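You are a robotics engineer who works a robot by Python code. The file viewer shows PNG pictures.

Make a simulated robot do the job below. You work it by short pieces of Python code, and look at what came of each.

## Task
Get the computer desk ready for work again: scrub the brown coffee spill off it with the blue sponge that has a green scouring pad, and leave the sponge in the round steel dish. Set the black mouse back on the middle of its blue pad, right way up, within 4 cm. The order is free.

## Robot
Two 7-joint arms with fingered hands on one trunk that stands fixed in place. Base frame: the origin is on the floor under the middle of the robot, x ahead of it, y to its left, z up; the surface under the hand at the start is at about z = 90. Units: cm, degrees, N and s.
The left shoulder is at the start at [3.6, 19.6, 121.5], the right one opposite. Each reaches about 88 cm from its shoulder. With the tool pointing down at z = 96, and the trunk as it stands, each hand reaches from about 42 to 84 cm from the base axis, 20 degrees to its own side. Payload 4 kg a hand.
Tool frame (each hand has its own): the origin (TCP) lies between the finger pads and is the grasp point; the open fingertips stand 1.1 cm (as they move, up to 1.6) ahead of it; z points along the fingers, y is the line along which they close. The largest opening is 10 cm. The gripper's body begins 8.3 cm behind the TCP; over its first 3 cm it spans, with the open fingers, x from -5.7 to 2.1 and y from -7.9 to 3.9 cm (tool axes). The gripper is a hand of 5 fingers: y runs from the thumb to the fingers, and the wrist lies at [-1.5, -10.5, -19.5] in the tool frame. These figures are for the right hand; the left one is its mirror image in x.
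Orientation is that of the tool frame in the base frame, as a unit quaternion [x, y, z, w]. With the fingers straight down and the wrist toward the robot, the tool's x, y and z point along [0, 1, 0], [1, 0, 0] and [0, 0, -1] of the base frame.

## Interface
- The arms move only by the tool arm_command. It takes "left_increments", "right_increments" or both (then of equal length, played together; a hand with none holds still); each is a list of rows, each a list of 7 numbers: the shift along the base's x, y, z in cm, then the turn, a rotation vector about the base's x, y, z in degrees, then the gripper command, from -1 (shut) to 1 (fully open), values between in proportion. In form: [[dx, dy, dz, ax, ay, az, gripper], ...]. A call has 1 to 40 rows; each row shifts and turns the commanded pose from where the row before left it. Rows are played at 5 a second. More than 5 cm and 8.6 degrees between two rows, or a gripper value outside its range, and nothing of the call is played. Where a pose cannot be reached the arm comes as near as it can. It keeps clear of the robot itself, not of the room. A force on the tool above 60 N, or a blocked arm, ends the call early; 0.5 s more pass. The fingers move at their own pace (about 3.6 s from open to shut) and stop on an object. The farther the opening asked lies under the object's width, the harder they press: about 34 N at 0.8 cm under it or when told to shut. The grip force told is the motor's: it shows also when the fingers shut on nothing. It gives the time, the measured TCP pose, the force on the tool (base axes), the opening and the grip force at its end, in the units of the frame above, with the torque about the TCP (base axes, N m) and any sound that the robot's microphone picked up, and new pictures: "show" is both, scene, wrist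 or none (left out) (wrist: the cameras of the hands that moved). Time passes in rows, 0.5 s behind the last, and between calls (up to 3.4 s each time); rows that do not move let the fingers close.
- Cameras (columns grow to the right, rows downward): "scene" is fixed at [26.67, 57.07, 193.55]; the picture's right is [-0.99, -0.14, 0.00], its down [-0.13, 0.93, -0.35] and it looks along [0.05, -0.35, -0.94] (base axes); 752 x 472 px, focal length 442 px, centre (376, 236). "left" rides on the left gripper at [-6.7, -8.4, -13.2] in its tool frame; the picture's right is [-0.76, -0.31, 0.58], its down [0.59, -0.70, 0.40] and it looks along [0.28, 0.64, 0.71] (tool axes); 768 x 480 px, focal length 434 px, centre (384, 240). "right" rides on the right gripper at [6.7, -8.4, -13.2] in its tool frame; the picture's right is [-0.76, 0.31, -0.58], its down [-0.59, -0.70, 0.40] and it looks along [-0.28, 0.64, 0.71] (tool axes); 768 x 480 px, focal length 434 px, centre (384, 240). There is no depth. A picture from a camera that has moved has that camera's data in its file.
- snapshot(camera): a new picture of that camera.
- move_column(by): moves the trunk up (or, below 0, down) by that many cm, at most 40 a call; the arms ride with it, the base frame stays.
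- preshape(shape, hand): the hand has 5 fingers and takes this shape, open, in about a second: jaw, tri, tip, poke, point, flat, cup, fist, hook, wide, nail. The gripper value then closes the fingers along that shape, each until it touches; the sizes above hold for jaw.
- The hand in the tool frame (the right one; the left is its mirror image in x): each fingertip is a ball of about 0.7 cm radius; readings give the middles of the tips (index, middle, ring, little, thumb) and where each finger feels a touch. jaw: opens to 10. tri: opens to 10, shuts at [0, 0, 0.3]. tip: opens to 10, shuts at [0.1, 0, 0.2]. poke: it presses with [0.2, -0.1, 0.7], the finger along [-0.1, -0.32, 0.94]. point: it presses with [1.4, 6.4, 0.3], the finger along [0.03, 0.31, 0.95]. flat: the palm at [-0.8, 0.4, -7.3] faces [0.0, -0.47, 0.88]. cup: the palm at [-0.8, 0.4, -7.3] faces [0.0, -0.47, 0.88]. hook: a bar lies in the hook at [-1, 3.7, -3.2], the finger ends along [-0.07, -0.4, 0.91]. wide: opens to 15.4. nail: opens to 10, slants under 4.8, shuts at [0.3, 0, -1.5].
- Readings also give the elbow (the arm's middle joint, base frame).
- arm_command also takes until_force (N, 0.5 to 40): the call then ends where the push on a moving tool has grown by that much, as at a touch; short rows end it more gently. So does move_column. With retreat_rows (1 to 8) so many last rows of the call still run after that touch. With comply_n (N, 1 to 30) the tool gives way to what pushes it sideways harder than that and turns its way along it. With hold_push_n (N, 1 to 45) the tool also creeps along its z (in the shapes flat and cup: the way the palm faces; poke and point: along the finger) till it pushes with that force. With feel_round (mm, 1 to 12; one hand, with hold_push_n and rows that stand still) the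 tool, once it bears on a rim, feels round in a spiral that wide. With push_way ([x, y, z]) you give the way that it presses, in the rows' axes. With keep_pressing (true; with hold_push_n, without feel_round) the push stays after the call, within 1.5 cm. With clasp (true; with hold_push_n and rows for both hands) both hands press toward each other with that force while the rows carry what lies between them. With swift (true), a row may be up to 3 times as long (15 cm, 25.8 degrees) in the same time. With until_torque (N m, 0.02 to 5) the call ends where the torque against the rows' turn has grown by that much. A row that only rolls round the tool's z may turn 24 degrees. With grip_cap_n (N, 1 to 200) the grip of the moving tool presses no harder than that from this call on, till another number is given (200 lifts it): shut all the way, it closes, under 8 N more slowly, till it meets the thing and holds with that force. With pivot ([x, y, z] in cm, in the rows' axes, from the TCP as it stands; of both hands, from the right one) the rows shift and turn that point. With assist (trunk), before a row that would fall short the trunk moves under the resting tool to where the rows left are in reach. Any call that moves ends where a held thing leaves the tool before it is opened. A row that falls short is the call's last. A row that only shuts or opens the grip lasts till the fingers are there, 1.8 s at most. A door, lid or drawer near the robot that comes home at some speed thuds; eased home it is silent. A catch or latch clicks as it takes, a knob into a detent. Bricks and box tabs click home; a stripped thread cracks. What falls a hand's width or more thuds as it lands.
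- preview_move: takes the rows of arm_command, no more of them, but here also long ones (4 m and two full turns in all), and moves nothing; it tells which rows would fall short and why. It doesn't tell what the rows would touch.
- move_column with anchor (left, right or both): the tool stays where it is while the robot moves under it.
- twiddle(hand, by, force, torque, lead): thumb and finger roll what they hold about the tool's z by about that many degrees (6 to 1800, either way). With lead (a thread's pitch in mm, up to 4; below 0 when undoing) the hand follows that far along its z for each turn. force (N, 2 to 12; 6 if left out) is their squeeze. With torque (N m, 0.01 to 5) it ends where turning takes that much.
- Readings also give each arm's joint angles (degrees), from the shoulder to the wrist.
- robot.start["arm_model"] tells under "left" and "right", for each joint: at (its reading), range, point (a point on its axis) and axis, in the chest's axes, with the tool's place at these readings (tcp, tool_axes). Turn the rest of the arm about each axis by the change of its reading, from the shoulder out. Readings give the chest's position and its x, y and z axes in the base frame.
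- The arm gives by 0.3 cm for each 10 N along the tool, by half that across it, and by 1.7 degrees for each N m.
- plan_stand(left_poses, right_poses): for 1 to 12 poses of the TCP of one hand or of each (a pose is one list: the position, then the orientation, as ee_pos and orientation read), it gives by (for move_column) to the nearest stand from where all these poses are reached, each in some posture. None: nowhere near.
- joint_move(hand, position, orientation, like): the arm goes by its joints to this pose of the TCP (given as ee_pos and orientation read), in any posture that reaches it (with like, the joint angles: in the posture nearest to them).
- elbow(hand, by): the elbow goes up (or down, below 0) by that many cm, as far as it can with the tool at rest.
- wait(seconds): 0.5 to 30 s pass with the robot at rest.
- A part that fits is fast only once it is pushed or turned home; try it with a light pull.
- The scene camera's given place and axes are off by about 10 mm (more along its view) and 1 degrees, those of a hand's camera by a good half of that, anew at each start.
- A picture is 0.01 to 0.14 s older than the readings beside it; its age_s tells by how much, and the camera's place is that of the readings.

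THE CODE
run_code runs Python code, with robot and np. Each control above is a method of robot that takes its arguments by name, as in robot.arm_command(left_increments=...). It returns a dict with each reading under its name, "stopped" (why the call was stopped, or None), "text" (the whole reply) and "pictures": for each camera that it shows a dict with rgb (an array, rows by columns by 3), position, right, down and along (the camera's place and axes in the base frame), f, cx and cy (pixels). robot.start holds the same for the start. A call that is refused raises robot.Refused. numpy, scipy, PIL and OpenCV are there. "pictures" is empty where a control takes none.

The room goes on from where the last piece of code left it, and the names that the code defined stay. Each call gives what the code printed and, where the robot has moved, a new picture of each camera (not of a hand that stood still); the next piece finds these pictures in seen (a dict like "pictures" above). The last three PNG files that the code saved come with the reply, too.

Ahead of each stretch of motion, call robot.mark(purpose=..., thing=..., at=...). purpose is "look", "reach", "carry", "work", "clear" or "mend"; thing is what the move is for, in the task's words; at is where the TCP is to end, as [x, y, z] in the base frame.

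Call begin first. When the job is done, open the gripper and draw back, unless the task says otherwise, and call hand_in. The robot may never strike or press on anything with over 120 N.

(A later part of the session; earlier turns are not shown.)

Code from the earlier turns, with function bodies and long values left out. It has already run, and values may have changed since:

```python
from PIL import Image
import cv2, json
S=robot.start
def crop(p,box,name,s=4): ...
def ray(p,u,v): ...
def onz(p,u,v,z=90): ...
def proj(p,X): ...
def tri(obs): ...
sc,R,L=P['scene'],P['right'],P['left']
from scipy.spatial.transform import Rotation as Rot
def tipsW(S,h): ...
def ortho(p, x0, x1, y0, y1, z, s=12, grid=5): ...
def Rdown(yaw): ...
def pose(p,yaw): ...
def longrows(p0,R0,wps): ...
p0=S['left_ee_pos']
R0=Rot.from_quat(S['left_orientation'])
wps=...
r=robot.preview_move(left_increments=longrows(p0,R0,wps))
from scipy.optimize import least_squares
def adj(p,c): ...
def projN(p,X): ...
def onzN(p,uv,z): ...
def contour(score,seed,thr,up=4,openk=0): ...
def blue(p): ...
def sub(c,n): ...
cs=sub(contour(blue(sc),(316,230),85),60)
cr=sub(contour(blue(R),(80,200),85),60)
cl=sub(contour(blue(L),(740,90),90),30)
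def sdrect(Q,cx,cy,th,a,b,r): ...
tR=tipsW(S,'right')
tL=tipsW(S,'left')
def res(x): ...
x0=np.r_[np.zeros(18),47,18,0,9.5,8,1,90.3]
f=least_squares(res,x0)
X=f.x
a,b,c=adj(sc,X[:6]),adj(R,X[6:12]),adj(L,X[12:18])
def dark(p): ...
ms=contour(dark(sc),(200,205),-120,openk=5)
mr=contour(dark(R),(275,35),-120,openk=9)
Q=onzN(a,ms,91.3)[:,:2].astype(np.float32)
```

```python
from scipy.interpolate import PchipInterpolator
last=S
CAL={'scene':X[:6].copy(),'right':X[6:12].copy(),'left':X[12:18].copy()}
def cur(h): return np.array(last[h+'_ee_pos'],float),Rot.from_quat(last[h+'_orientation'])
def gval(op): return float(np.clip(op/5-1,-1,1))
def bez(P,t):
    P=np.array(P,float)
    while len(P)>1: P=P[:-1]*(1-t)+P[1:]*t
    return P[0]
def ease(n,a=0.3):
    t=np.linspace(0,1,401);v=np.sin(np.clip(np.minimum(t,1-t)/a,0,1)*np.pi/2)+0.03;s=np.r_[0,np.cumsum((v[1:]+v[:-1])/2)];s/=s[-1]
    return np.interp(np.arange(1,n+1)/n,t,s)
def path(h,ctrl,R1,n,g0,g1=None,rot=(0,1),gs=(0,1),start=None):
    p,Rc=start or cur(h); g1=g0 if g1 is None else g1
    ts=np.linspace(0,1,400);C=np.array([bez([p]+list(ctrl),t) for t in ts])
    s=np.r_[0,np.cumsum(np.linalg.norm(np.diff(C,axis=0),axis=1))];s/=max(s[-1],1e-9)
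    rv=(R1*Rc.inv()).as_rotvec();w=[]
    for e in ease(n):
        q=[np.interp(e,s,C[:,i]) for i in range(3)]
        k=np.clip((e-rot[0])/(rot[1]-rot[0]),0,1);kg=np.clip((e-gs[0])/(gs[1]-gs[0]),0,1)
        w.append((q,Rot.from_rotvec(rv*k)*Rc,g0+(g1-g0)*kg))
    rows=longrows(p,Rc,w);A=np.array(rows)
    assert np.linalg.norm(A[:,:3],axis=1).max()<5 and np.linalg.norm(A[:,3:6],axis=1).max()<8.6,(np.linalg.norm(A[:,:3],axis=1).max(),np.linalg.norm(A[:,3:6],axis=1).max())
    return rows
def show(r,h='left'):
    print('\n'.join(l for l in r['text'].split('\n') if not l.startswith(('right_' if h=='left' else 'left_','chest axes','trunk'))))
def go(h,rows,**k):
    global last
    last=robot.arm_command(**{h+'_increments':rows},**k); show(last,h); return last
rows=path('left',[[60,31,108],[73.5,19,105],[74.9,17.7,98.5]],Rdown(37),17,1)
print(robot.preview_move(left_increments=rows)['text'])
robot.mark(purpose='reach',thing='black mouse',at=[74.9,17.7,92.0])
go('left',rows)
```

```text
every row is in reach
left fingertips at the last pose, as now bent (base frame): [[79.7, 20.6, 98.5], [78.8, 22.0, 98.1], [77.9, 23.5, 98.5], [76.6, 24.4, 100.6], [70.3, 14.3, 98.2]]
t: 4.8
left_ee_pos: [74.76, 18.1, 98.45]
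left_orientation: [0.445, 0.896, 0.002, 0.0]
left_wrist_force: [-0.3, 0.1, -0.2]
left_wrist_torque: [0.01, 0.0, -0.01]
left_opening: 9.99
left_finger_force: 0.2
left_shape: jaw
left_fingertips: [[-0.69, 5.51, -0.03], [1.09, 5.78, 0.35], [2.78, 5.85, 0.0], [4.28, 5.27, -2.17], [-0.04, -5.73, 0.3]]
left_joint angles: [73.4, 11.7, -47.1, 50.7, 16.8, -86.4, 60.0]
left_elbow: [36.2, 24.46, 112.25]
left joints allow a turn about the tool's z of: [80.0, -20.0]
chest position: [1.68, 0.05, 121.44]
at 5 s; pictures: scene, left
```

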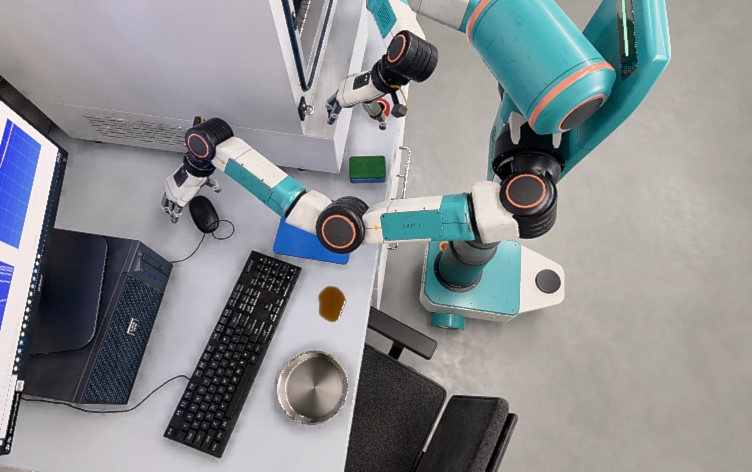

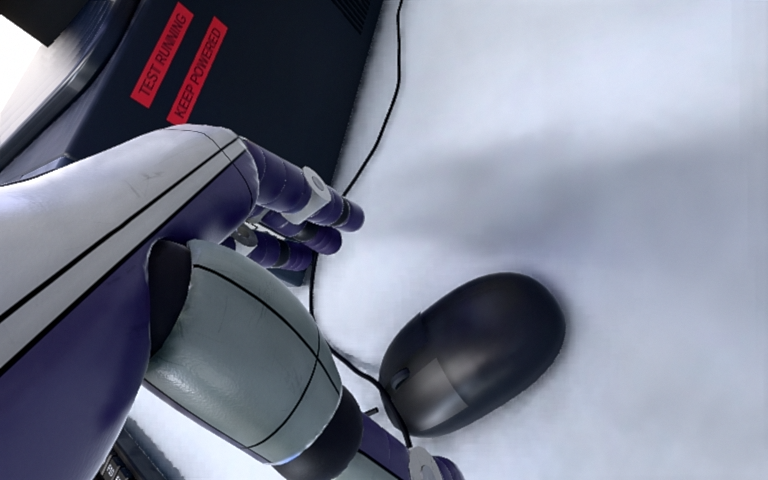

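```python
L1=seen['left'];sc1=seen['scene'];S1=last
c1=adj(L1,CAL['left']);a1=adj(sc1,CAL['scene'])
crop(L1,(330,240,600,460),'a.png',4)
crop(sc1,(150,100,260,250),'c.png',7)
print('wheel',tri([(a,205.8,221),(b,236.5,4),(c1,401,378)]))
print('cord end',tri([(b,206.3,8.2),(c1,376.5,409.5)]))
for t in tipsW(last,'left'): print(t,proj(a1,t),(proj(a1,t)-[150,100])*7)
Image.fromarray(np.hstack([ortho(a,64,86,8,30,91,25,2),ortho(c1,64,86,8,30,91,25,2)])).save('b.png')
ml=contour(dark(L1),(500,340),-95,openk=15)
from scipy.spatial import ConvexHull
def mouse_pts(m):
    cx,cy,yaw,hw,hl,H,e1,e2,sl,zb=m
    th=np.linspace(0,2*np.pi,72,endpoint=False);ph=np.linspace(0,np.pi/2,14)
    sp=lambda v,e:np.sign(v)*np.abs(v)**e
    T,Ph=np.meshgrid(th,ph)
    u=hw*sp(np.cos(T),e1)*sp(np.cos(Ph),e2);v=hl*sp(np.sin(T),e1)*sp(np.cos(Ph),e2);w=zb+(H-zb)*sp(np.sin(Ph),e2)*(1-sl*v/hl)
    Q=np.stack([u.ravel(),v.ravel(),w.ravel()],1);B=Q[:72].copy();B[:,2]=0;B[:,:2]*=0.97
    return Rot.from_euler('z',yaw,degrees=True).apply(np.vstack([Q,B]))+[cx,cy,90]
def silres(cam,Q,cont):
    E=ConvexHull(projN(cam,Q)).equations
    return (cont@E[:,:2].T+E[:,2]).max(1)
def rm(m):
    Q=mouse_pts(m)
    return np.r_[silres(a,Q,sub(ms,50))/0.8,silres(b,Q,sub(mr,50))/2,silres(c1,Q,sub(ml,80))/3,(m[9]-.6)/.3,(m[7]-.8)/.2]
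fm=least_squares(rm,[74.6,18.1,37,2.9,5.5,3.6,.8,.8,.2,.6],loss='soft_l1');print(fm.x,fm.cost)
```

```text
wheel (array([73.33, 20.38, 92.42]), [array([0.4, 0.4]), array([ 1. , -0.7]), array([ 0.8, -0.1])])
cord end (array([71.51, 22.63, 90.72]), [array([-0.7, -1.9]), array([3. , 1.4])])
[79.57 20.88 98.5 ] [170.72 209.77] [145.01 768.42]
[78.71 22.46 98.12] [172.88 216.99] [160.19 818.95]
[77.74 23.85 98.48] [174.45 222.33] [171.12 856.3 ]
[ 76.37  24.69 100.65] [175.16 222.74] [176.13 859.15]
[70.22 14.61 98.13] [217.07 191.88] [469.49 643.18]
[75.24 17.98 36.05  3.02  5.48  2.3   0.78  0.8   0.15  0.72] 280.22020061537364
at 5 s; pictures: a.png, c.png, b.png
```

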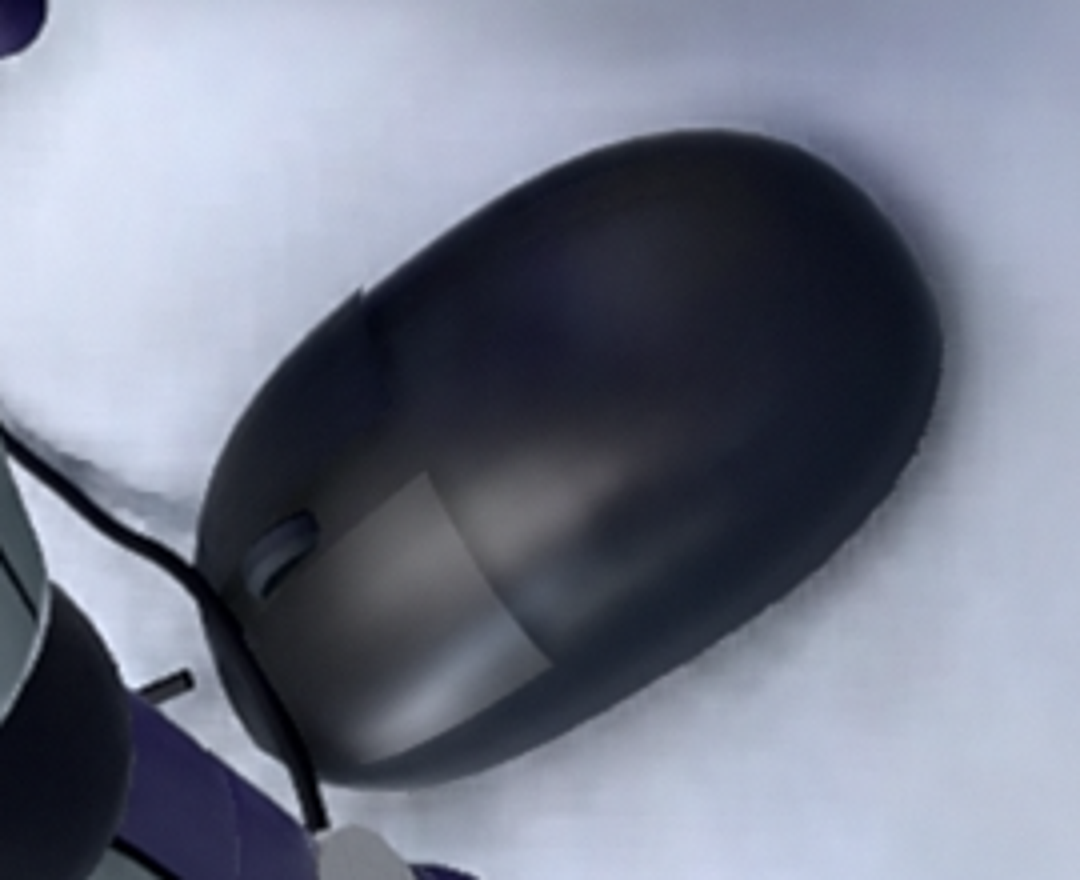

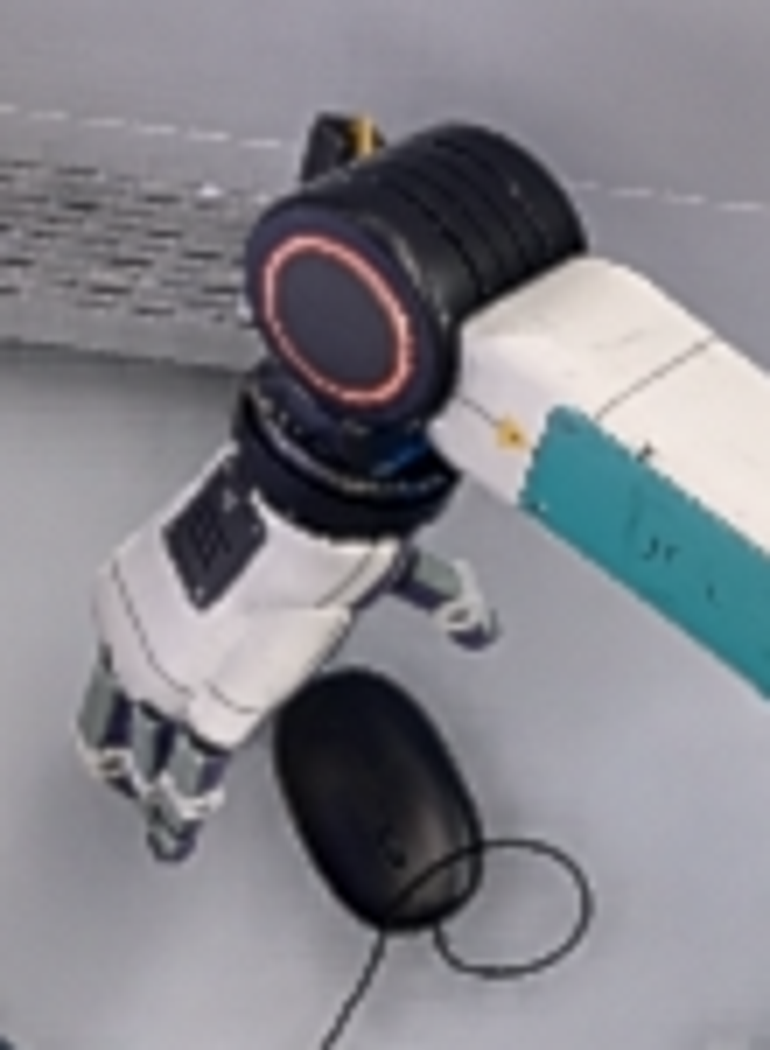

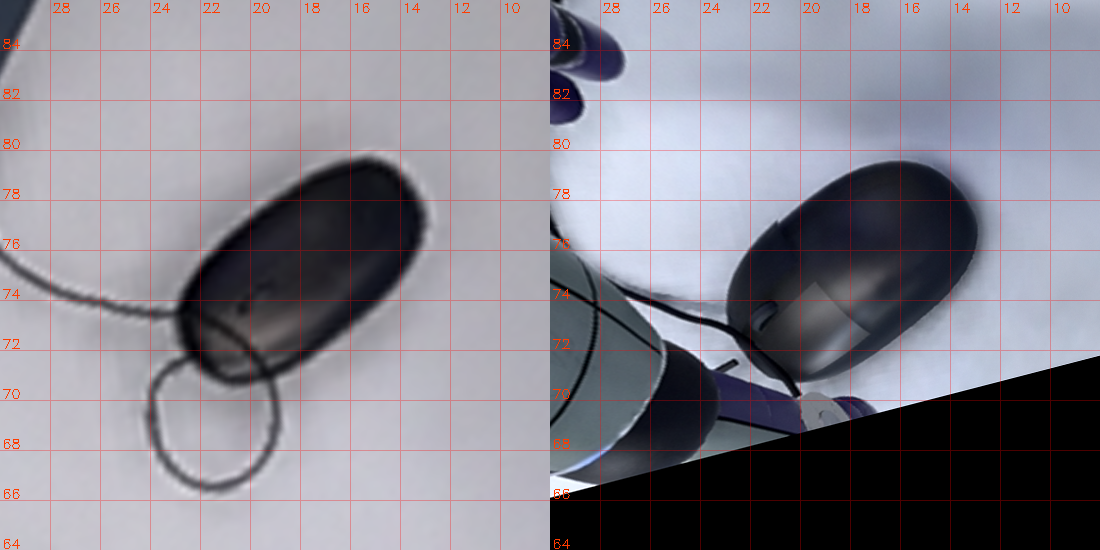

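```python
camoff=Rot.from_quat(S['left_orientation']).inv().apply(L['position']-np.array(S['left_ee_pos']))
print('tcp now',L1['position']-Rdown(37).apply(camoff))
CMD={'left':(np.array([74.9,17.7,98.5]),Rdown(37)),'right':(np.array(S['right_ee_pos']),Rot.from_quat(S['right_orientation']))}
def go(h,rows,**k):
    global last
    last=robot.arm_command(**{h+'_increments':rows},**k); show(last,h)
    if last['stopped'] or 'hold_push_n' in k: CMD[h]=cur(h)
    else:
        p,Rc=CMD[h]
        for r in rows: p=p+np.array(r[:3]);Rc=Rot.from_rotvec(r[3:6],degrees=True)*Rc
        CMD[h]=(p,Rc)
    return last
tgt=np.array([75.0,18.0,91.9])+Rdown(36).apply([-0.8,0,0]);print(tgt)
rows=path('left',[tgt+[0,0,3],tgt],Rdown(36),7,1,gval(8.6),start=CMD['left'])
rows+=[[0,0,0,0,0,0,gval(4.8)]]*3
robot.mark(purpose='reach',thing='black mouse',at=tgt.tolist())
go('left',rows,grip_cap_n=12)
```

```text
tcp now [74.7  17.75 98.5 ]
[75.47 17.35 91.9 ]
t: 8.7
left_ee_pos: [75.57, 17.23, 92.23]
left_orientation: [0.454, 0.891, 0.0, -0.002]
left_wrist_force: [-0.3, -1.1, 3.7]
left_mean force: [-0.63, 0.02, 2.82]
left_wrist_torque: [-0.02, 0.05, -0.01]
left_opening: 4.54
left_finger_force: 2.4
left_shape: jaw
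left_fingertips: [[-0.65, 2.94, 0.4], [1.09, 2.91, 0.4], [2.74, 2.76, 0.0], [4.27, 2.56, -1.14], [-0.15, -3.22, 0.25]]
left_touch: [[-0.56, 2.49, 0.62], [1.1, 2.43, 0.59], [2.73, 2.43, 0.38], -, [0.01, -2.93, 0.6]]
left_joint angles: [70.8, 8.4, -47.7, 41.8, 14.8, -77.1, 60.3]
left_elbow: [36.57, 22.69, 110.39]
left joints allow a turn about the tool's z of: [70.0, -10.0]
chest position: [1.65, 0.01, 121.44]
at 9 s; pictures: scene, left
```

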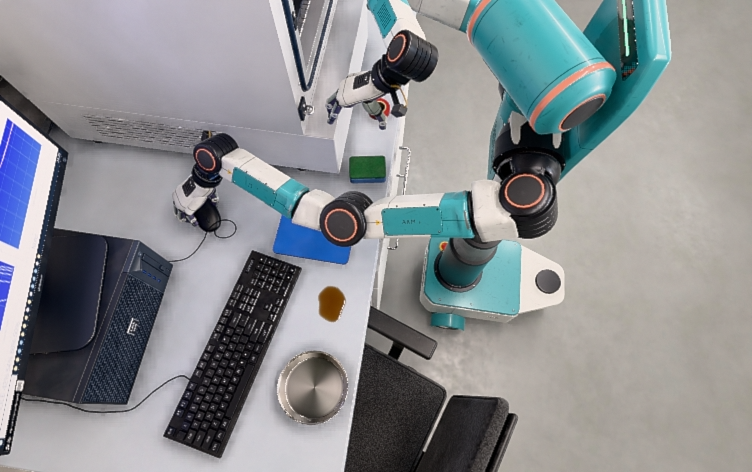

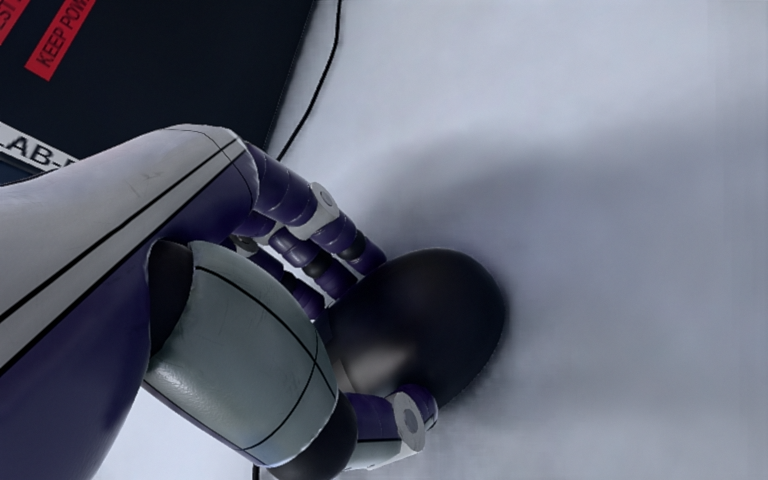

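```python
robot.mark(purpose='mend',thing='black mouse',at=[75.4,17.3,91.25])
g=gval(7.2)
rows=[[0,0,0,0,0,0,g],[-0.05,-0.03,-0.35,0,0,0,g],[-0.03,-0.02,-0.2,0,0,0,g],[0,0,-0.13,0,0,0,g]]
go('left',rows,until_force=5)
```

```text
t: 11.8
left_ee_pos: [75.5, 17.44, 91.21]
left_orientation: [0.454, 0.891, 0.001, -0.003]
left_wrist_force: [-0.1, -0.4, -0.5]
left_wrist_torque: [0.01, -0.05, -0.02]
left_opening: 7.13
left_finger_force: 0.0
left_shape: jaw
left_fingertips: [[-0.61, 4.3, 0.32], [1.15, 4.23, 0.4], [2.82, 4.31, 0.0], [4.28, 4.34, -1.58], [-0.03, -4.41, 0.33]]
left_joint angles: [69.9, 8.5, -47.8, 41.8, 14.3, -76.4, 60.7]
left_elbow: [35.61, 22.49, 110.13]
left joints allow a turn about the tool's z of: [70.0, -10.0]
chest position: [1.72, 0.03, 121.44]
at 12 s; pictures: scene, left
```

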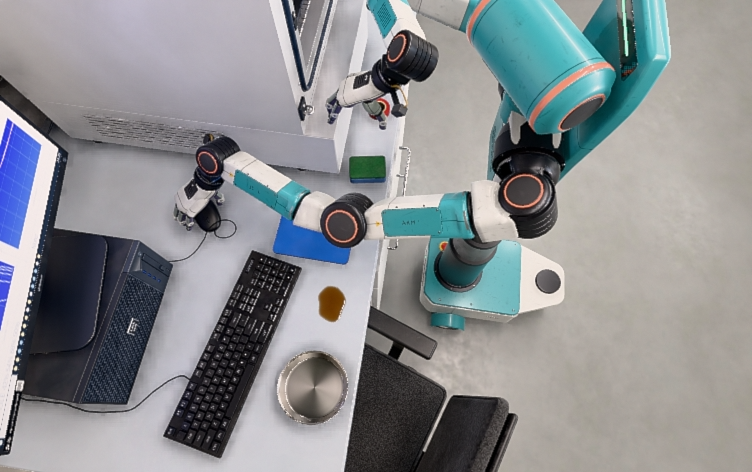

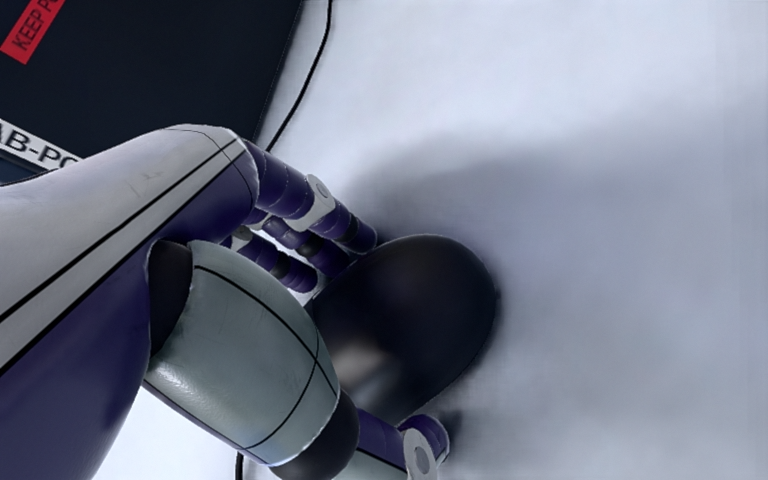

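```python
robot.mark(purpose='reach',thing='black mouse',at=[75.4,17.3,91.2])
gm=gval(4.2)
go('left',[[0,0,0,0,0,0,gm]]*3,grip_cap_n=12)
```

```text
t: 13.4
left_ee_pos: [75.58, 17.43, 91.31]
left_orientation: [0.454, 0.891, 0.001, -0.003]
left_wrist_force: [0.6, 0.1, 1.3]
left_mean force: [-0.05, 0.2, 0.47]
left_wrist_torque: [-0.02, 0.08, 0.01]
left_opening: 5.09
left_finger_force: 12.2
left_shape: jaw
left_fingertips: [[-0.62, 3.35, 0.37], [1.22, 3.21, 0.4], [2.8, 3.02, 0.06], [4.32, 2.71, -1.23], [-0.11, -3.66, 0.28]]
left_touch: [[-0.58, 2.85, 0.41], [1.07, 2.83, 0.52], [2.61, 2.47, 0.17], -, [-0.01, -3.14, 0.31]]
left_joint angles: [69.9, 8.5, -47.7, 41.8, 14.4, -76.4, 60.6]
left_elbow: [35.61, 22.49, 110.13]
left joints allow a turn about the tool's z of: [70.0, -10.0]
chest position: [1.71, 0.03, 121.44]
at 13 s; pictures: scene, left
```

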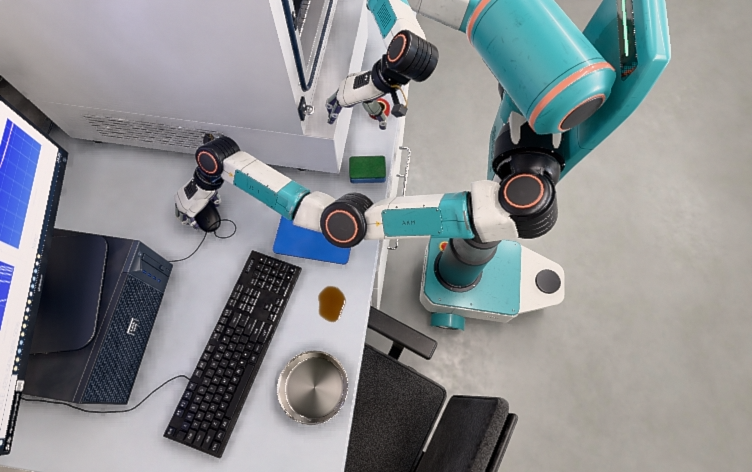

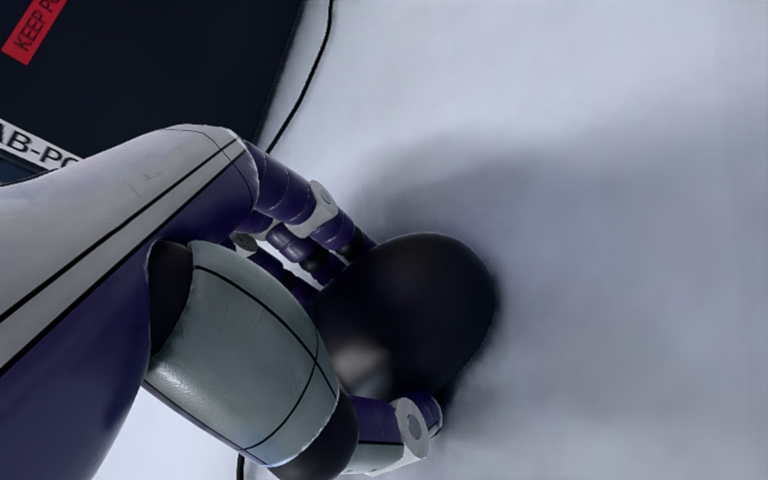

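```python
padT=np.array([45.7,17.35,91.65])
robot.mark(purpose='carry',thing='black mouse',at=padT.tolist())
p=CMD['left'][0]
rows=[[0,0,0.4,0,0,0,gm],[-0.1,0,0.8,0,0,0,gm]]
st=(p+[-0.1,0,1.2],CMD['left'][1])
rows+=path('left',[p+[-0.5,0,3.5],[66,17,94.3],[54,17.2,94.0]],Rdown(-55),17,gm,start=st,rot=(0.02,1))
print(robot.preview_move(left_increments=rows)['text'])
go('left',rows)
seenR=robot.snapshot(camera='right')
Image.fromarray(seenR['pictures']['right']['rgb']).save('a.png')
```

```text
every row is in reach
left fingertips at the last pose, as now bent (base frame): [[55.4, 14.2, 93.6], [56.8, 15.3, 93.6], [58.0, 16.4, 94.0], [59.1, 17.5, 95.2], [51.8, 20.2, 93.7]]
t: 17.7
left_ee_pos: [53.91, 17.27, 93.91]
left_orientation: [0.954, 0.301, -0.001, 0.0]
left_wrist_force: [0.7, -0.4, -1.0]
left_wrist_torque: [-0.01, 0.07, -0.03]
left_opening: 4.93
left_finger_force: 11.8
left_shape: jaw
left_fingertips: [[-0.62, 3.35, 0.37], [1.13, 3.22, 0.36], [2.69, 2.96, -0.02], [4.32, 2.71, -1.23], [0.05, -3.58, 0.45]]
left_touch: [[-0.59, 2.83, 0.37], [1.13, 2.78, 0.55], [2.66, 2.42, -0.05], -, [0.03, -3.14, 0.42]]
left_joint angles: [48.4, 46.4, -40.6, 100.8, 74.0, -72.0, -17.9]
left_elbow: [22.97, 43.23, 105.46]
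left joints allow a turn about the tool's z of: [160.0, -170.0]
chest position: [1.69, 0.06, 121.42]
at 18 s; pictures: scene, left, a.png
```

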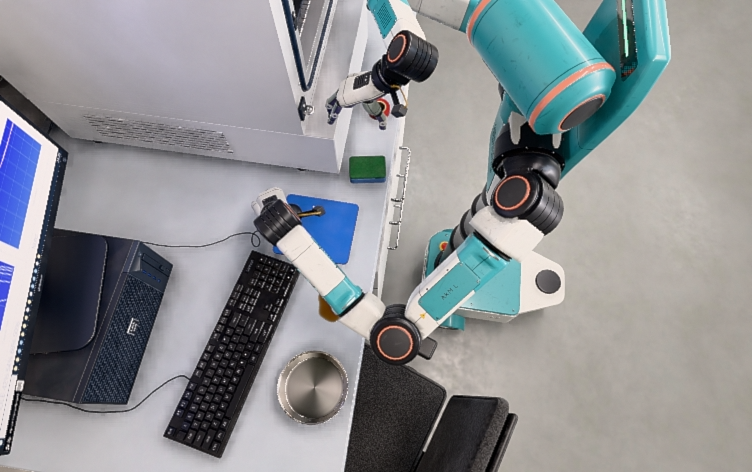

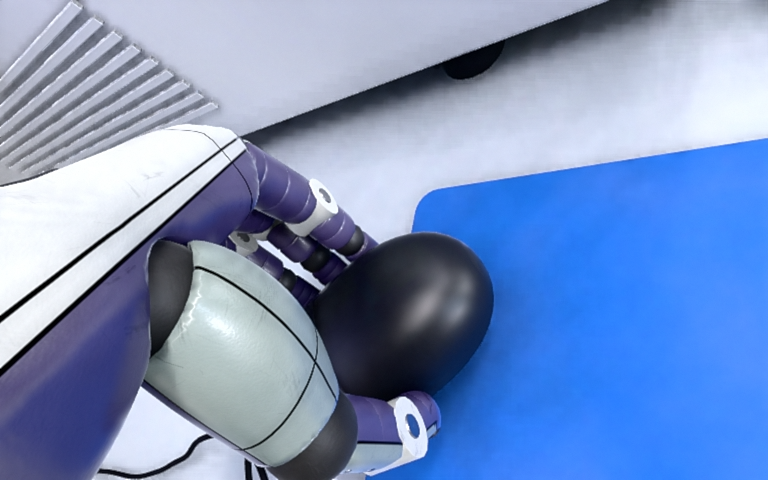

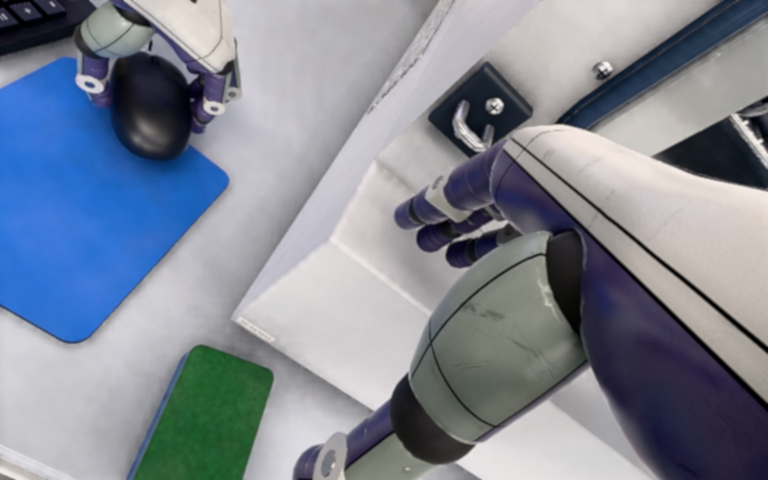

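```python
L2=seen['left'];S2=last;R2=seenR['pictures']['right'];sc2=seen['scene']
robot.mark(purpose='carry',thing='black mouse',at=padT.tolist())
rows=path('left',[[48,17.3,94],[45.7,17.35,93.8],padT],Rdown(-79),12,gm,start=CMD['left'],rot=(0,0.8))
go('left',rows,until_force=3.5)
seenR=robot.snapshot(camera='right')
Image.fromarray(seenR['pictures']['right']['rgb']).save('a.png')
```

```text
t: 22.6
left_ee_pos: [45.66, 17.46, 91.85]
left_orientation: [0.995, 0.095, 0.001, 0.002]
left_wrist_force: [0.6, 0.7, 0.1]
left_wrist_torque: [0.06, -0.03, -0.03]
left_opening: 4.92
left_finger_force: 12.0
left_shape: jaw
left_fingertips: [[-0.62, 3.35, 0.37], [1.13, 3.22, 0.36], [2.69, 2.96, -0.02], [4.32, 2.71, -1.23], [-0.09, -3.61, 0.42]]
left_touch: [[-0.56, 2.83, 0.42], [1.17, 2.79, 0.61], [2.6, 2.53, 0.06], -, [0.08, -3.13, 0.48]]
left_joint angles: [41.3, 52.6, -39.3, 108.4, 87.7, -74.4, -40.4]
left_elbow: [19.29, 45.83, 105.2]
left joints allow a turn about the tool's z of: [160.0, -110.0]
chest position: [1.72, 0.03, 121.42]
stopped in row 12 (left hand): the force on the tool changed by as much as was asked; the commanded pose now lies on the row's line, as far along as the tool got
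at 23 s; pictures: scene, left, a.png
```

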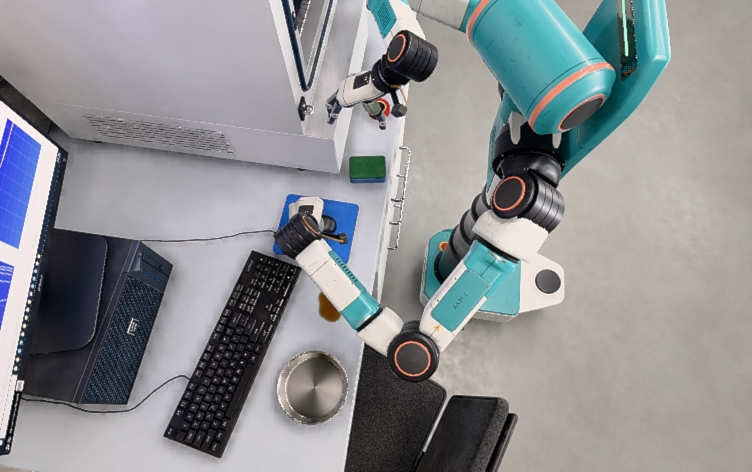

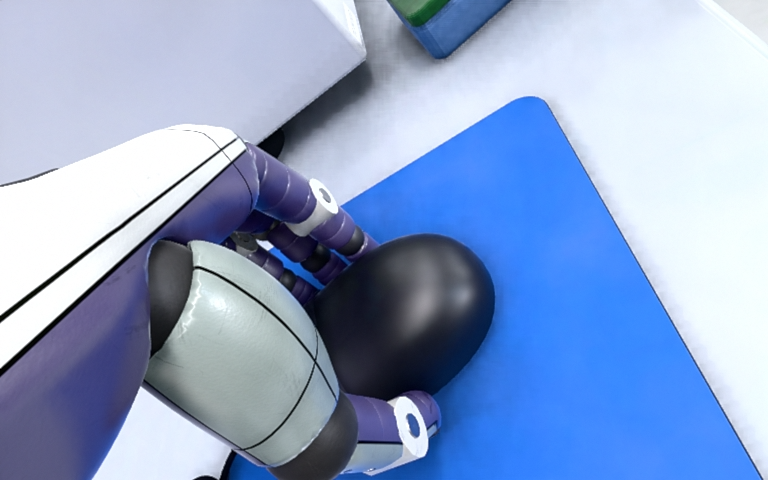

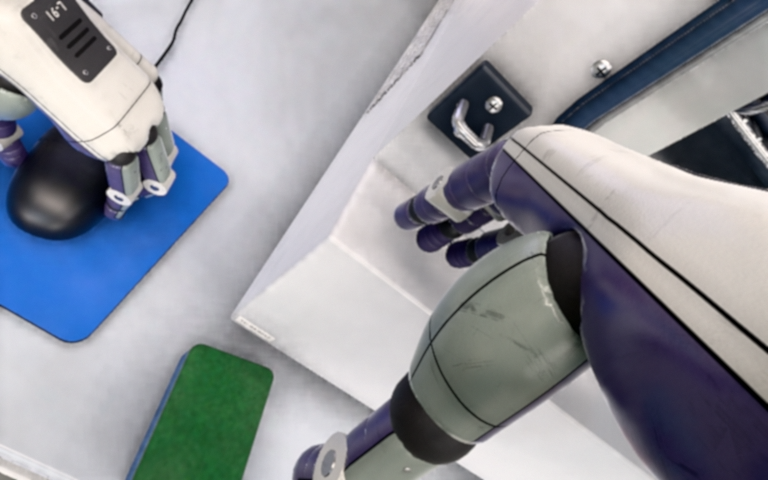

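```python
L3=seen['left'];S3=last;R3=seenR['pictures']['right'];sc3=seen['scene']
def adv(h,rows):
    p,Rc=CMD[h]
    for r in rows: p=p+np.array(r[:3]);Rc=Rot.from_rotvec(r[3:6],degrees=True)*Rc
    CMD[h]=(p,Rc)
CMD['left']=(np.array([45.7,17.35,91.85]),Rdown(-79))
lrows=[[0,0,0,0,0,0,gval(o)] for o in (5.6,6.2,6.8,7.4,8.0)]+path('left',[[45.7,17.35,96],[44.5,16.5,98]],Rdown(-80),7,gval(8.2),gval(9.4),start=CMD['left'])
rrows=path('right',[[36,-19,113]],Rdown(0),12,1,start=CMD['right'])
print(robot.preview_move(left_increments=lrows,right_increments=rrows)['text'])
robot.mark(purpose='clear',thing='black mouse',at=[44.5,16.5,98])
last=robot.arm_command(left_increments=lrows,right_increments=rrows);print(last['text'])
adv('left',lrows);adv('right',rrows)
```

```text
right hand would fall short: row 8, 9, 10, 12 (row 8: joint 4 at its end (1 is at the shoulder); short by 2.1 cm and 0.0 degrees; the last pose is in reach with the trunk moved by -5.0 cm; with assist the robot looks for a place from which the rows are in reach)
left fingertips at the last pose, as now bent (base frame): [[44.5, 13.2, 97.5], [46.1, 13.5, 97.5], [47.7, 14.1, 97.9], [49.2, 14.6, 99.1], [43.8, 20.1, 97.5]]
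right fingertips at the last pose, as now bent (base frame): [[41.5, -18.4, 112.9], [41.7, -20.1, 112.5], [41.7, -21.8, 112.9], [41.3, -23.3, 115.0], [30.2, -18.9, 112.6]]
t: 24.1
left_ee_pos: [45.64, 17.55, 91.81]
left_orientation: [0.995, 0.095, 0.001, 0.003]
left_wrist_force: [-0.1, -0.1, 0.1]
left_wrist_torque: [-0.02, 0.03, 0.02]
left_opening: 7.28
left_finger_force: 0.1
left_shape: jaw
left_fingertips: [[-0.59, 4.42, 0.31], [1.07, 4.34, 0.35], [2.78, 4.48, -0.05], [4.31, 4.14, -1.54], [0.04, -4.59, 0.12]]
left_joint angles: [41.3, 52.6, -39.3, 108.4, 87.8, -74.5, -40.4]
left_elbow: [19.29, 45.83, 105.2]
right_ee_pos: [37.54, -5.13, 112.12]
right_orientation: [0.707, 0.708, 0.0, 0.001]
right_wrist_force: [0.1, -0.4, 0.3]
right_wrist_torque: [0.0, 0.0, -0.01]
right_opening: 9.98
right_finger_force: 0.1
right_shape: jaw
right_fingertips: [[0.6, 5.49, 0.05], [-1.08, 5.67, 0.43], [-2.79, 5.7, -0.07], [-4.27, 5.26, -2.15], [0.03, -5.89, 0.3]]
right_joint angles: [103.3, 36.7, -76.9, 139.5, -106.7, 103.7, -81.7]
right_elbow: [32.42, -37.8, 127.19]
left joints allow a turn about the tool's z of: [160.0, -110.0]
right joints allow a turn about the tool's z of: [290.0, -70.0]
the right forearm leant on something, up to 21 N
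trunk travel left (down, up): [-41.1, 33.6]
chest position: [1.56, 0.16, 121.45]
chest axes: [[0.9986, 0.0002, -0.0522], [-0.0003, 1.0, -0.0012], [0.0522, 0.0012, 0.9986]]
stops so far: 1
stopped in row 6 (right hand): the arm was blocked; the commanded pose is now the measured one
at 24 s; pictures: scene, right, left
```

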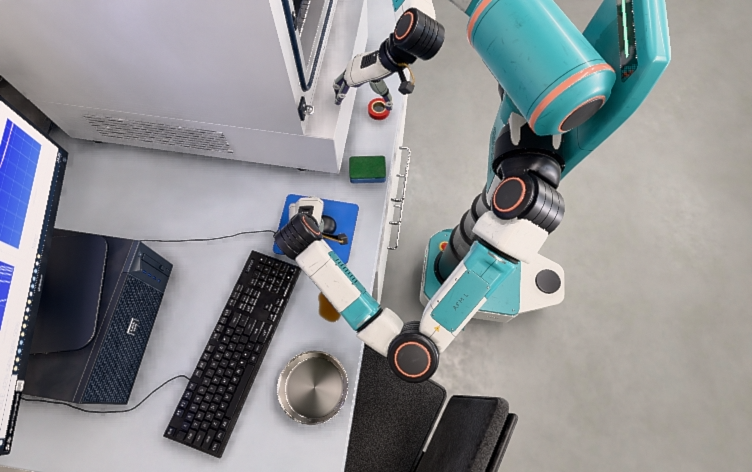

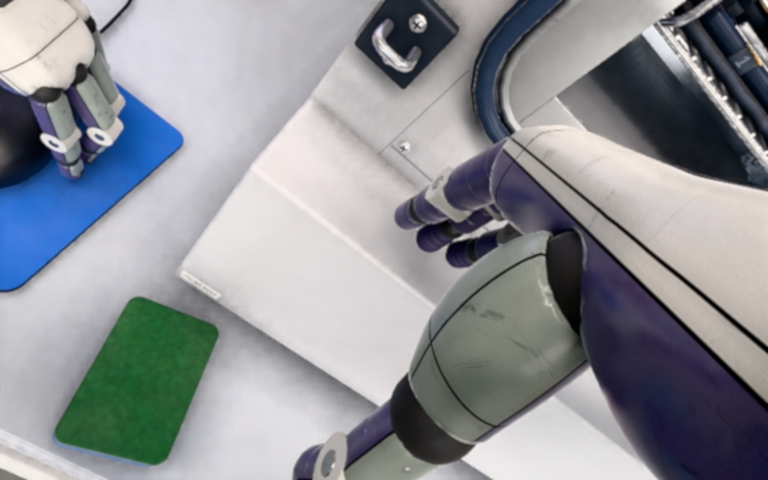

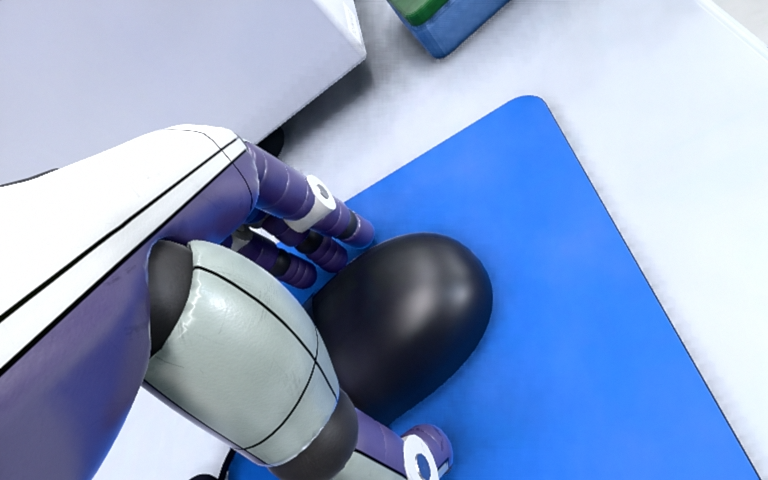

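```python
S4=last;R4=seen['right'];sc4=seen['scene'];L4=seen['left']
CMD['left']=cur('left');CMD['right']=cur('right')
A=np.vstack([sc3['rgb'][0:110,260:520],sc4['rgb'][0:110,260:520]])
Image.fromarray(A).resize((1300,1100),Image.BICUBIC).save('a.png')
AM=S['arm_model'];CH=np.array(S['chest position']);CA=np.array(S['chest axes']).T
def fk(h,q):
    m=AM[h];Rm=np.eye(3);t=np.zeros(3);pts=[];axs=[]
    for i in range(7):
        p=np.array(m['point'][i]);ax=np.array(m['axis'][i]);ax=ax/np.linalg.norm(ax)
        pts.append(CH+CA@(Rm@p+t));axs.append(CA@Rm@ax)
        Ri=Rot.from_rotvec(ax*np.radians(q[i]-m['at'][i])).as_matrix()
        t=t+Rm@(p-Ri@p);Rm=Rm@Ri
    return CH+CA@(Rm@np.array(m['tcp'])+t),Rot.from_matrix(CA@Rm@np.array(m['tool_axes']).T),np.array(pts),np.array(axs)
def sim(h,q,rows,sub=6):
    q=np.array(q,float);out=[]
    for r in rows:
        for _ in range(sub):
            p,Rc,pts,axs=fk(h,q)
            J=np.vstack([np.cross(axs,p-pts).T,axs.T])
            q=q+np.degrees(np.linalg.pinv(J)@np.r_[r[:3],np.radians(r[3:6])]/sub)
        out.append(q.copy())
    return out
q0=S['right_joint angles'];q4=S4['right_joint angles']
print(fk('right',q4)[0],fk('right',q4)[2])
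o=sim('right',q0,[[-0.063,-0.52,0.01,0,0,0,1]]*10)[-1];print('pinv model',o,fk('right',o)[2][3],'actual',q4,S4['right_elbow'])
for nm,d in dict(back=[0,3,0],up=[0,0,8],backup=[0,3,8],backup2=[0.6,5,10],backup3=[1,2,7]).items():
    os_=sim('right',q4,[list(np.array(d)/8)+[0,0,0,1]]*8);print(nm,os_[-1],[fk('right',os_[i])[2][3] for i in (1,3,7)])
o=sim('left',S2['left_joint angles'],rows)[-1];print('left check',o,S3['left_joint angles'])
```

```text
[ 37.62  -5.17 112.14] [[  3.65 -12.49 121.39]
 [  3.65 -19.59 121.38]
 [ 11.77 -25.75 122.87]
 [ 32.33 -37.73 127.32]
 [ 32.55 -27.35 129.41]
 [ 27.07  -6.63 131.62]
 [ 30.39  -6.64 127.24]]
pinv model [  93.3    33.79  -67.28  139.47 -110.27  112.2   -84.45] [ 33.72 -36.35 122.73] actual [103.3, 36.7, -76.9, 139.5, -106.7, 103.7, -81.7] [32.42, -37.8, 127.19]
back [ 103.79   30.51  -77.89  136.65 -107.09  104.87  -78.54] [array([ 32.8 , -36.91, 127.45]), array([ 33.25, -36.1 , 127.59]), array([ 34.05, -34.46, 127.84])]
up [111.24  35.4  -69.51 132.23 -95.34 107.05 -86.74] [array([ 32.14, -37.63, 128.45]), array([ 31.92, -37.5 , 129.56]), array([ 31.44, -37.15, 131.69])]
backup [111.7   29.63 -70.59 129.61 -96.18 107.77 -83.74] [array([ 32.59, -36.83, 128.61]), array([ 32.77, -35.92, 129.88]), array([ 32.92, -34.07, 132.38])]
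backup2 [113.63  25.74 -70.13 124.57 -95.41 108.57 -84.68] [array([ 32.82, -36.29, 128.95]), array([ 33.15, -34.84, 130.57]), array([ 33.37, -31.92, 133.7 ])]
backup3 [110.19  31.92 -71.54 130.15 -98.25 106.51 -85.71] [array([ 32.46, -37.14, 128.36]), array([ 32.56, -36.54, 129.38]), array([ 32.64, -35.29, 131.38])]
left check [ 41.35  52.64 -39.7  108.38  87.54 -74.23 -40.16] [41.3, 52.6, -39.3, 108.4, 87.7, -74.4, -40.4]
at 24 s; pictures: a.png
```

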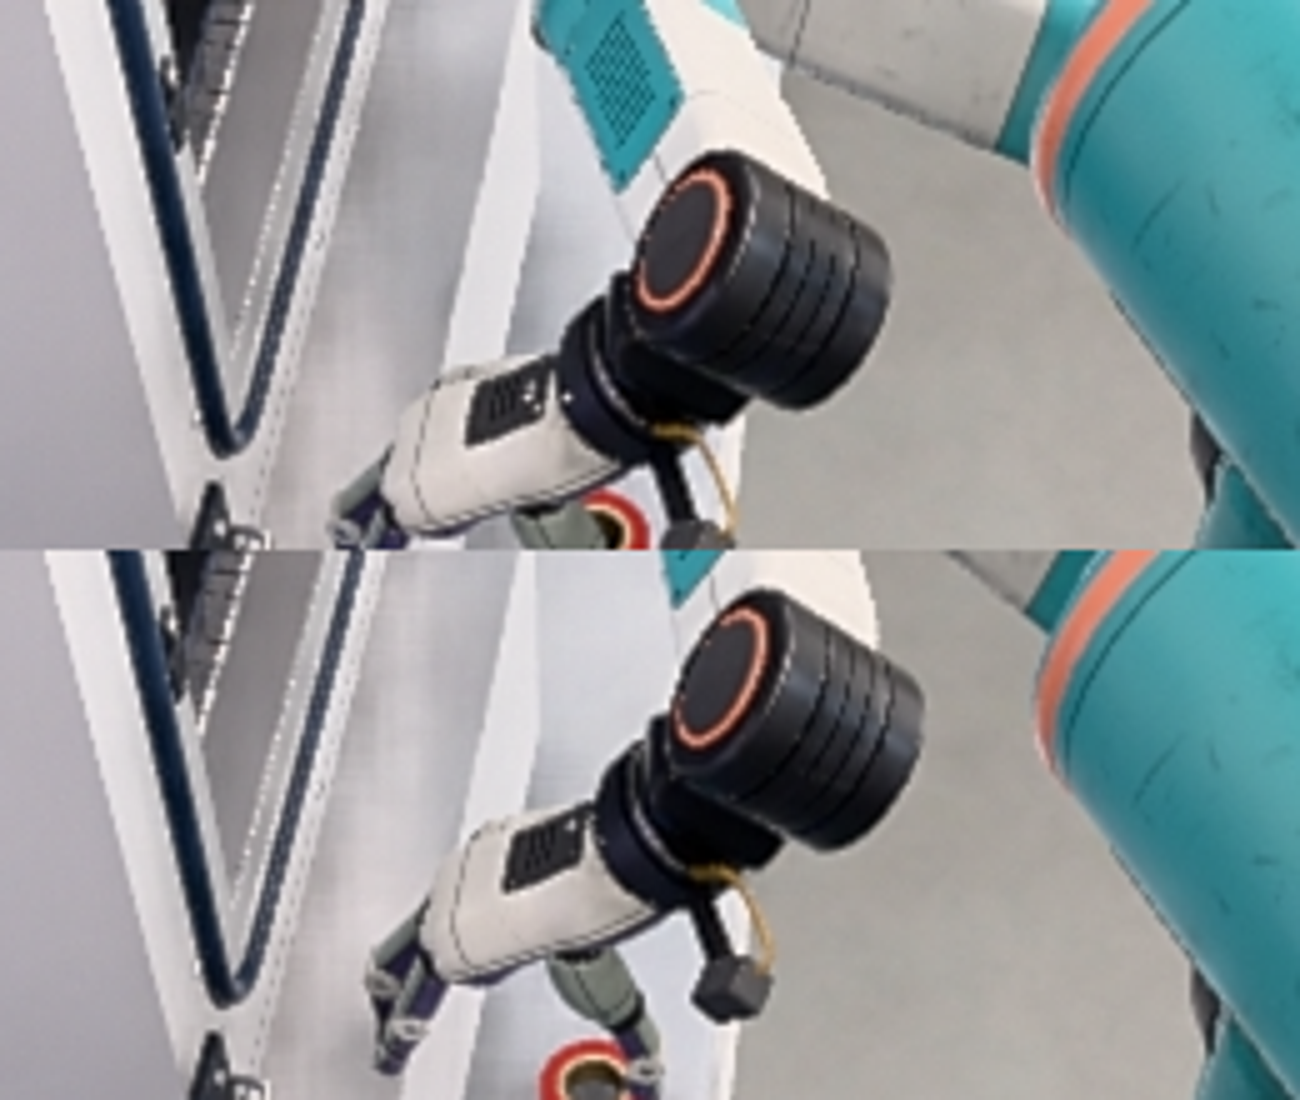

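```python
p=CMD['right'][0]
rrows=path('right',[p+[0.3,2.8,0],p+[0.3,3,1.5],p+[0.3,3,6.5]],Rdown(0),7,1,start=CMD['right'])
pv=robot.preview_move(right_increments=rrows)['text'];print(pv)
if pv.startswith('every row'):
    robot.mark(purpose='mend',thing='room over the blue sponge',at=(p+[0.3,3,6.5]).tolist())
    go('right',rrows)
```

```text
every row is in reach
right fingertips at the last pose, as now bent (base frame): [[43.3, -1.5, 118.6], [43.6, -3.2, 118.2], [43.6, -4.9, 118.6], [43.2, -6.4, 120.7], [32.1, -2.1, 118.3]]
t: 26.1
right_ee_pos: [37.88, -2.09, 118.5]
right_orientation: [0.707, 0.708, 0.0, 0.0]
right_wrist_force: [0.6, -0.5, -0.3]
right_wrist_torque: [0.01, 0.02, 0.0]
right_opening: 9.98
right_finger_force: 0.2
right_shape: jaw
right_fingertips: [[0.6, 5.49, 0.05], [-1.08, 5.67, 0.43], [-2.79, 5.7, -0.07], [-4.27, 5.26, -2.15], [0.03, -5.89, 0.3]]
right_joint angles: [119.5, 31.9, -81.6, 130.7, -94.9, 98.0, -82.2]
right_elbow: [30.83, -35.22, 135.3]
right joints allow a turn about the tool's z of: [300.0, -70.0]
the right forearm leant on something, up to 9 N
chest position: [1.5, 0.0, 121.49]
stops so far: 1
at 26 s; pictures: scene, right, left
```

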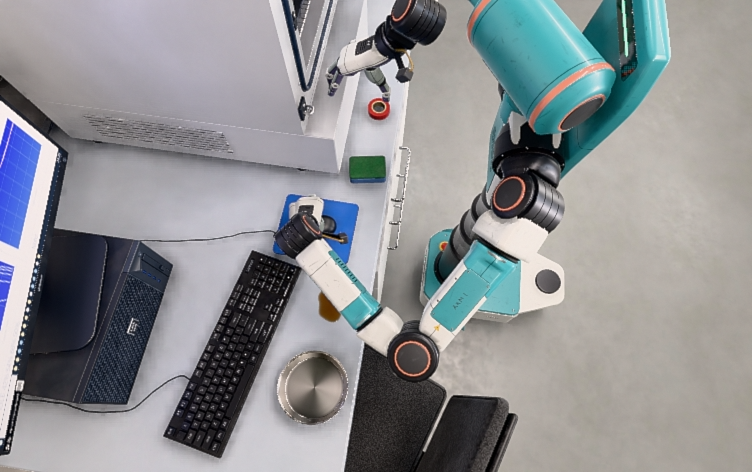

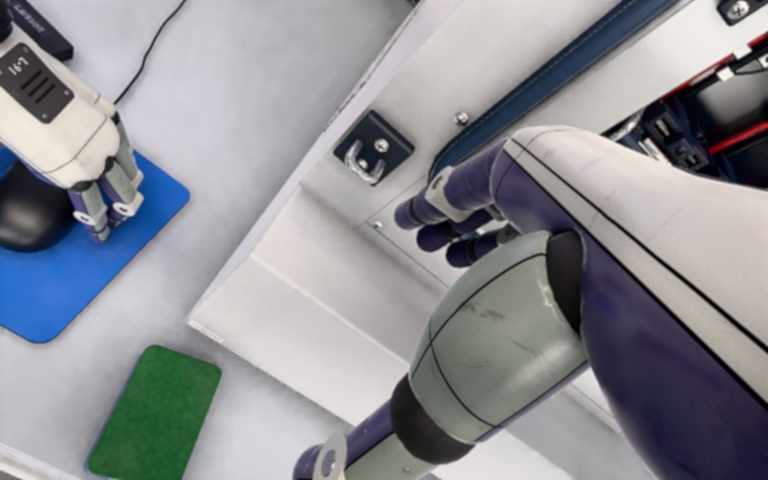

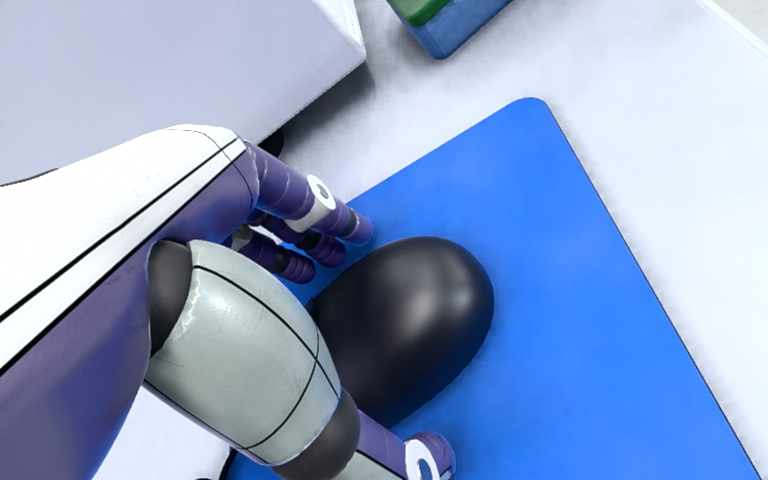

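```python
S5=last;R5=seen['right'];sc5=seen['scene'];L5=seen['left']
last=robot.wait(seconds=0.5);print(last['text'])
def green(p): a=p['rgb'].astype(float); return a[...,1]-0.5*(a[...,0]+a[...,2])
for nm,p,cal,seed in (('R0',R,'right',(210,410)),('R4',R4,'right',(140,380)),('R5',R5,'right',(160,410)),('sc',sc5,'scene',(367,167))):
    cc=contour(green(p),seed,22);cam=adj(p,CAL[cal])
    for z in (92.6,93,93.4):
        Q=onzN(cam,sub(cc,100),z)
        f=least_squares(lambda x:sdrect(Q,*x),[36,0,10,4.6,3.1,.7],loss='soft_l1',f_scale=.1);print(nm,z,f.x)
b4,b5,c3=adj(R4,CAL['right']),adj(R5,CAL['right']),adj(L3,CAL['left'])
print('cab',tri([(a,339,173.5),(b,232,318.5),(b4,177.5,273),(b5,186,321),(c3,366,58)]))
Image.fromarray(np.hstack([ortho(b4,26,48,-10,12,93,25,2),ortho(c3,26,48,-10,12,90,25,2)])).save('b.png')
```

```text
t: 26.6
left_ee_pos: [45.73, 17.42, 91.74]
left_orientation: [0.995, 0.095, 0.001, 0.003]
left_wrist_force: [0.1, -0.4, 0.5]
left_mean force: [-0.12, 0.22, 0.19]
left_wrist_torque: [-0.03, 0.02, -0.02]
left_opening: 8.34
left_finger_force: 0.1
left_shape: jaw
left_fingertips: [[-0.61, 4.8, 0.24], [1.03, 4.9, 0.39], [2.83, 4.93, 0.06], [4.27, 4.78, -1.81], [-0.05, -4.94, 0.4]]
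left_joint angles: [41.2, 52.6, -39.3, 108.5, 87.7, -74.4, -40.3]
left_elbow: [19.29, 45.83, 105.2]
right_ee_pos: [37.91, -2.08, 118.59]
right_orientation: [0.707, 0.708, 0.0, 0.0]
right_wrist_force: [-0.1, 0.3, -0.2]
right_mean force: [-0.23, -0.32, -0.05]
right_wrist_torque: [0.0, 0.01, 0.0]
right_opening: 9.98
right_finger_force: 0.0
right_shape: jaw
right_fingertips: [[0.6, 5.49, 0.05], [-1.08, 5.67, 0.43], [-2.79, 5.7, -0.07], [-4.27, 5.26, -2.15], [0.03, -5.89, 0.3]]
right_joint angles: [119.5, 31.9, -81.5, 130.6, -94.9, 98.0, -82.3]
right_elbow: [30.83, -35.22, 135.3]
trunk travel left (down, up): [-41.1, 33.6]
chest position: [1.51, -0.01, 121.49]
chest axes: [[0.9986, -0.0002, -0.0526], [0.0002, 1.0, -0.0001], [0.0526, 0.0001, 0.9986]]
stops so far: 1
R0 92.6 [36.18 -0.22 10.31  4.69  3.19  0.8 ]
R0 93 [36.1  -0.14 10.31  4.64  3.15  0.79]
R0 93.4 [36.02 -0.05 10.31  4.58  3.12  0.78]
R4 92.6 [36.18 -0.35 10.42  4.71  3.2   0.79]
R4 93 [36.09 -0.33 10.42  4.65  3.16  0.78]
R4 93.4 [36.01 -0.31 10.42  4.59  3.12  0.77]
R5 92.6 [36.06 -0.3  10.35  4.69  3.19  0.79]
R5 93 [35.99 -0.26 10.35  4.65  3.16  0.78]
R5 93.4 [35.92 -0.21 10.35  4.6   3.12  0.77]
sc 92.6 [35.98 -0.36  9.89  4.56  3.13  0.89]
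sc 93 [35.94 -0.13  9.89  4.54  3.12  0.88]
sc 93.4 [35.91  0.1   9.89  4.53  3.1   0.88]
cab (array([43.13,  2.35, 92.37]), [array([-0.2, -0.2]), array([0.8, 1.2]), array([-2.4,  1. ]), array([-0.5, -0. ]), array([-2.5,  1.1])])
at 27 s; pictures: scene, b.png
```

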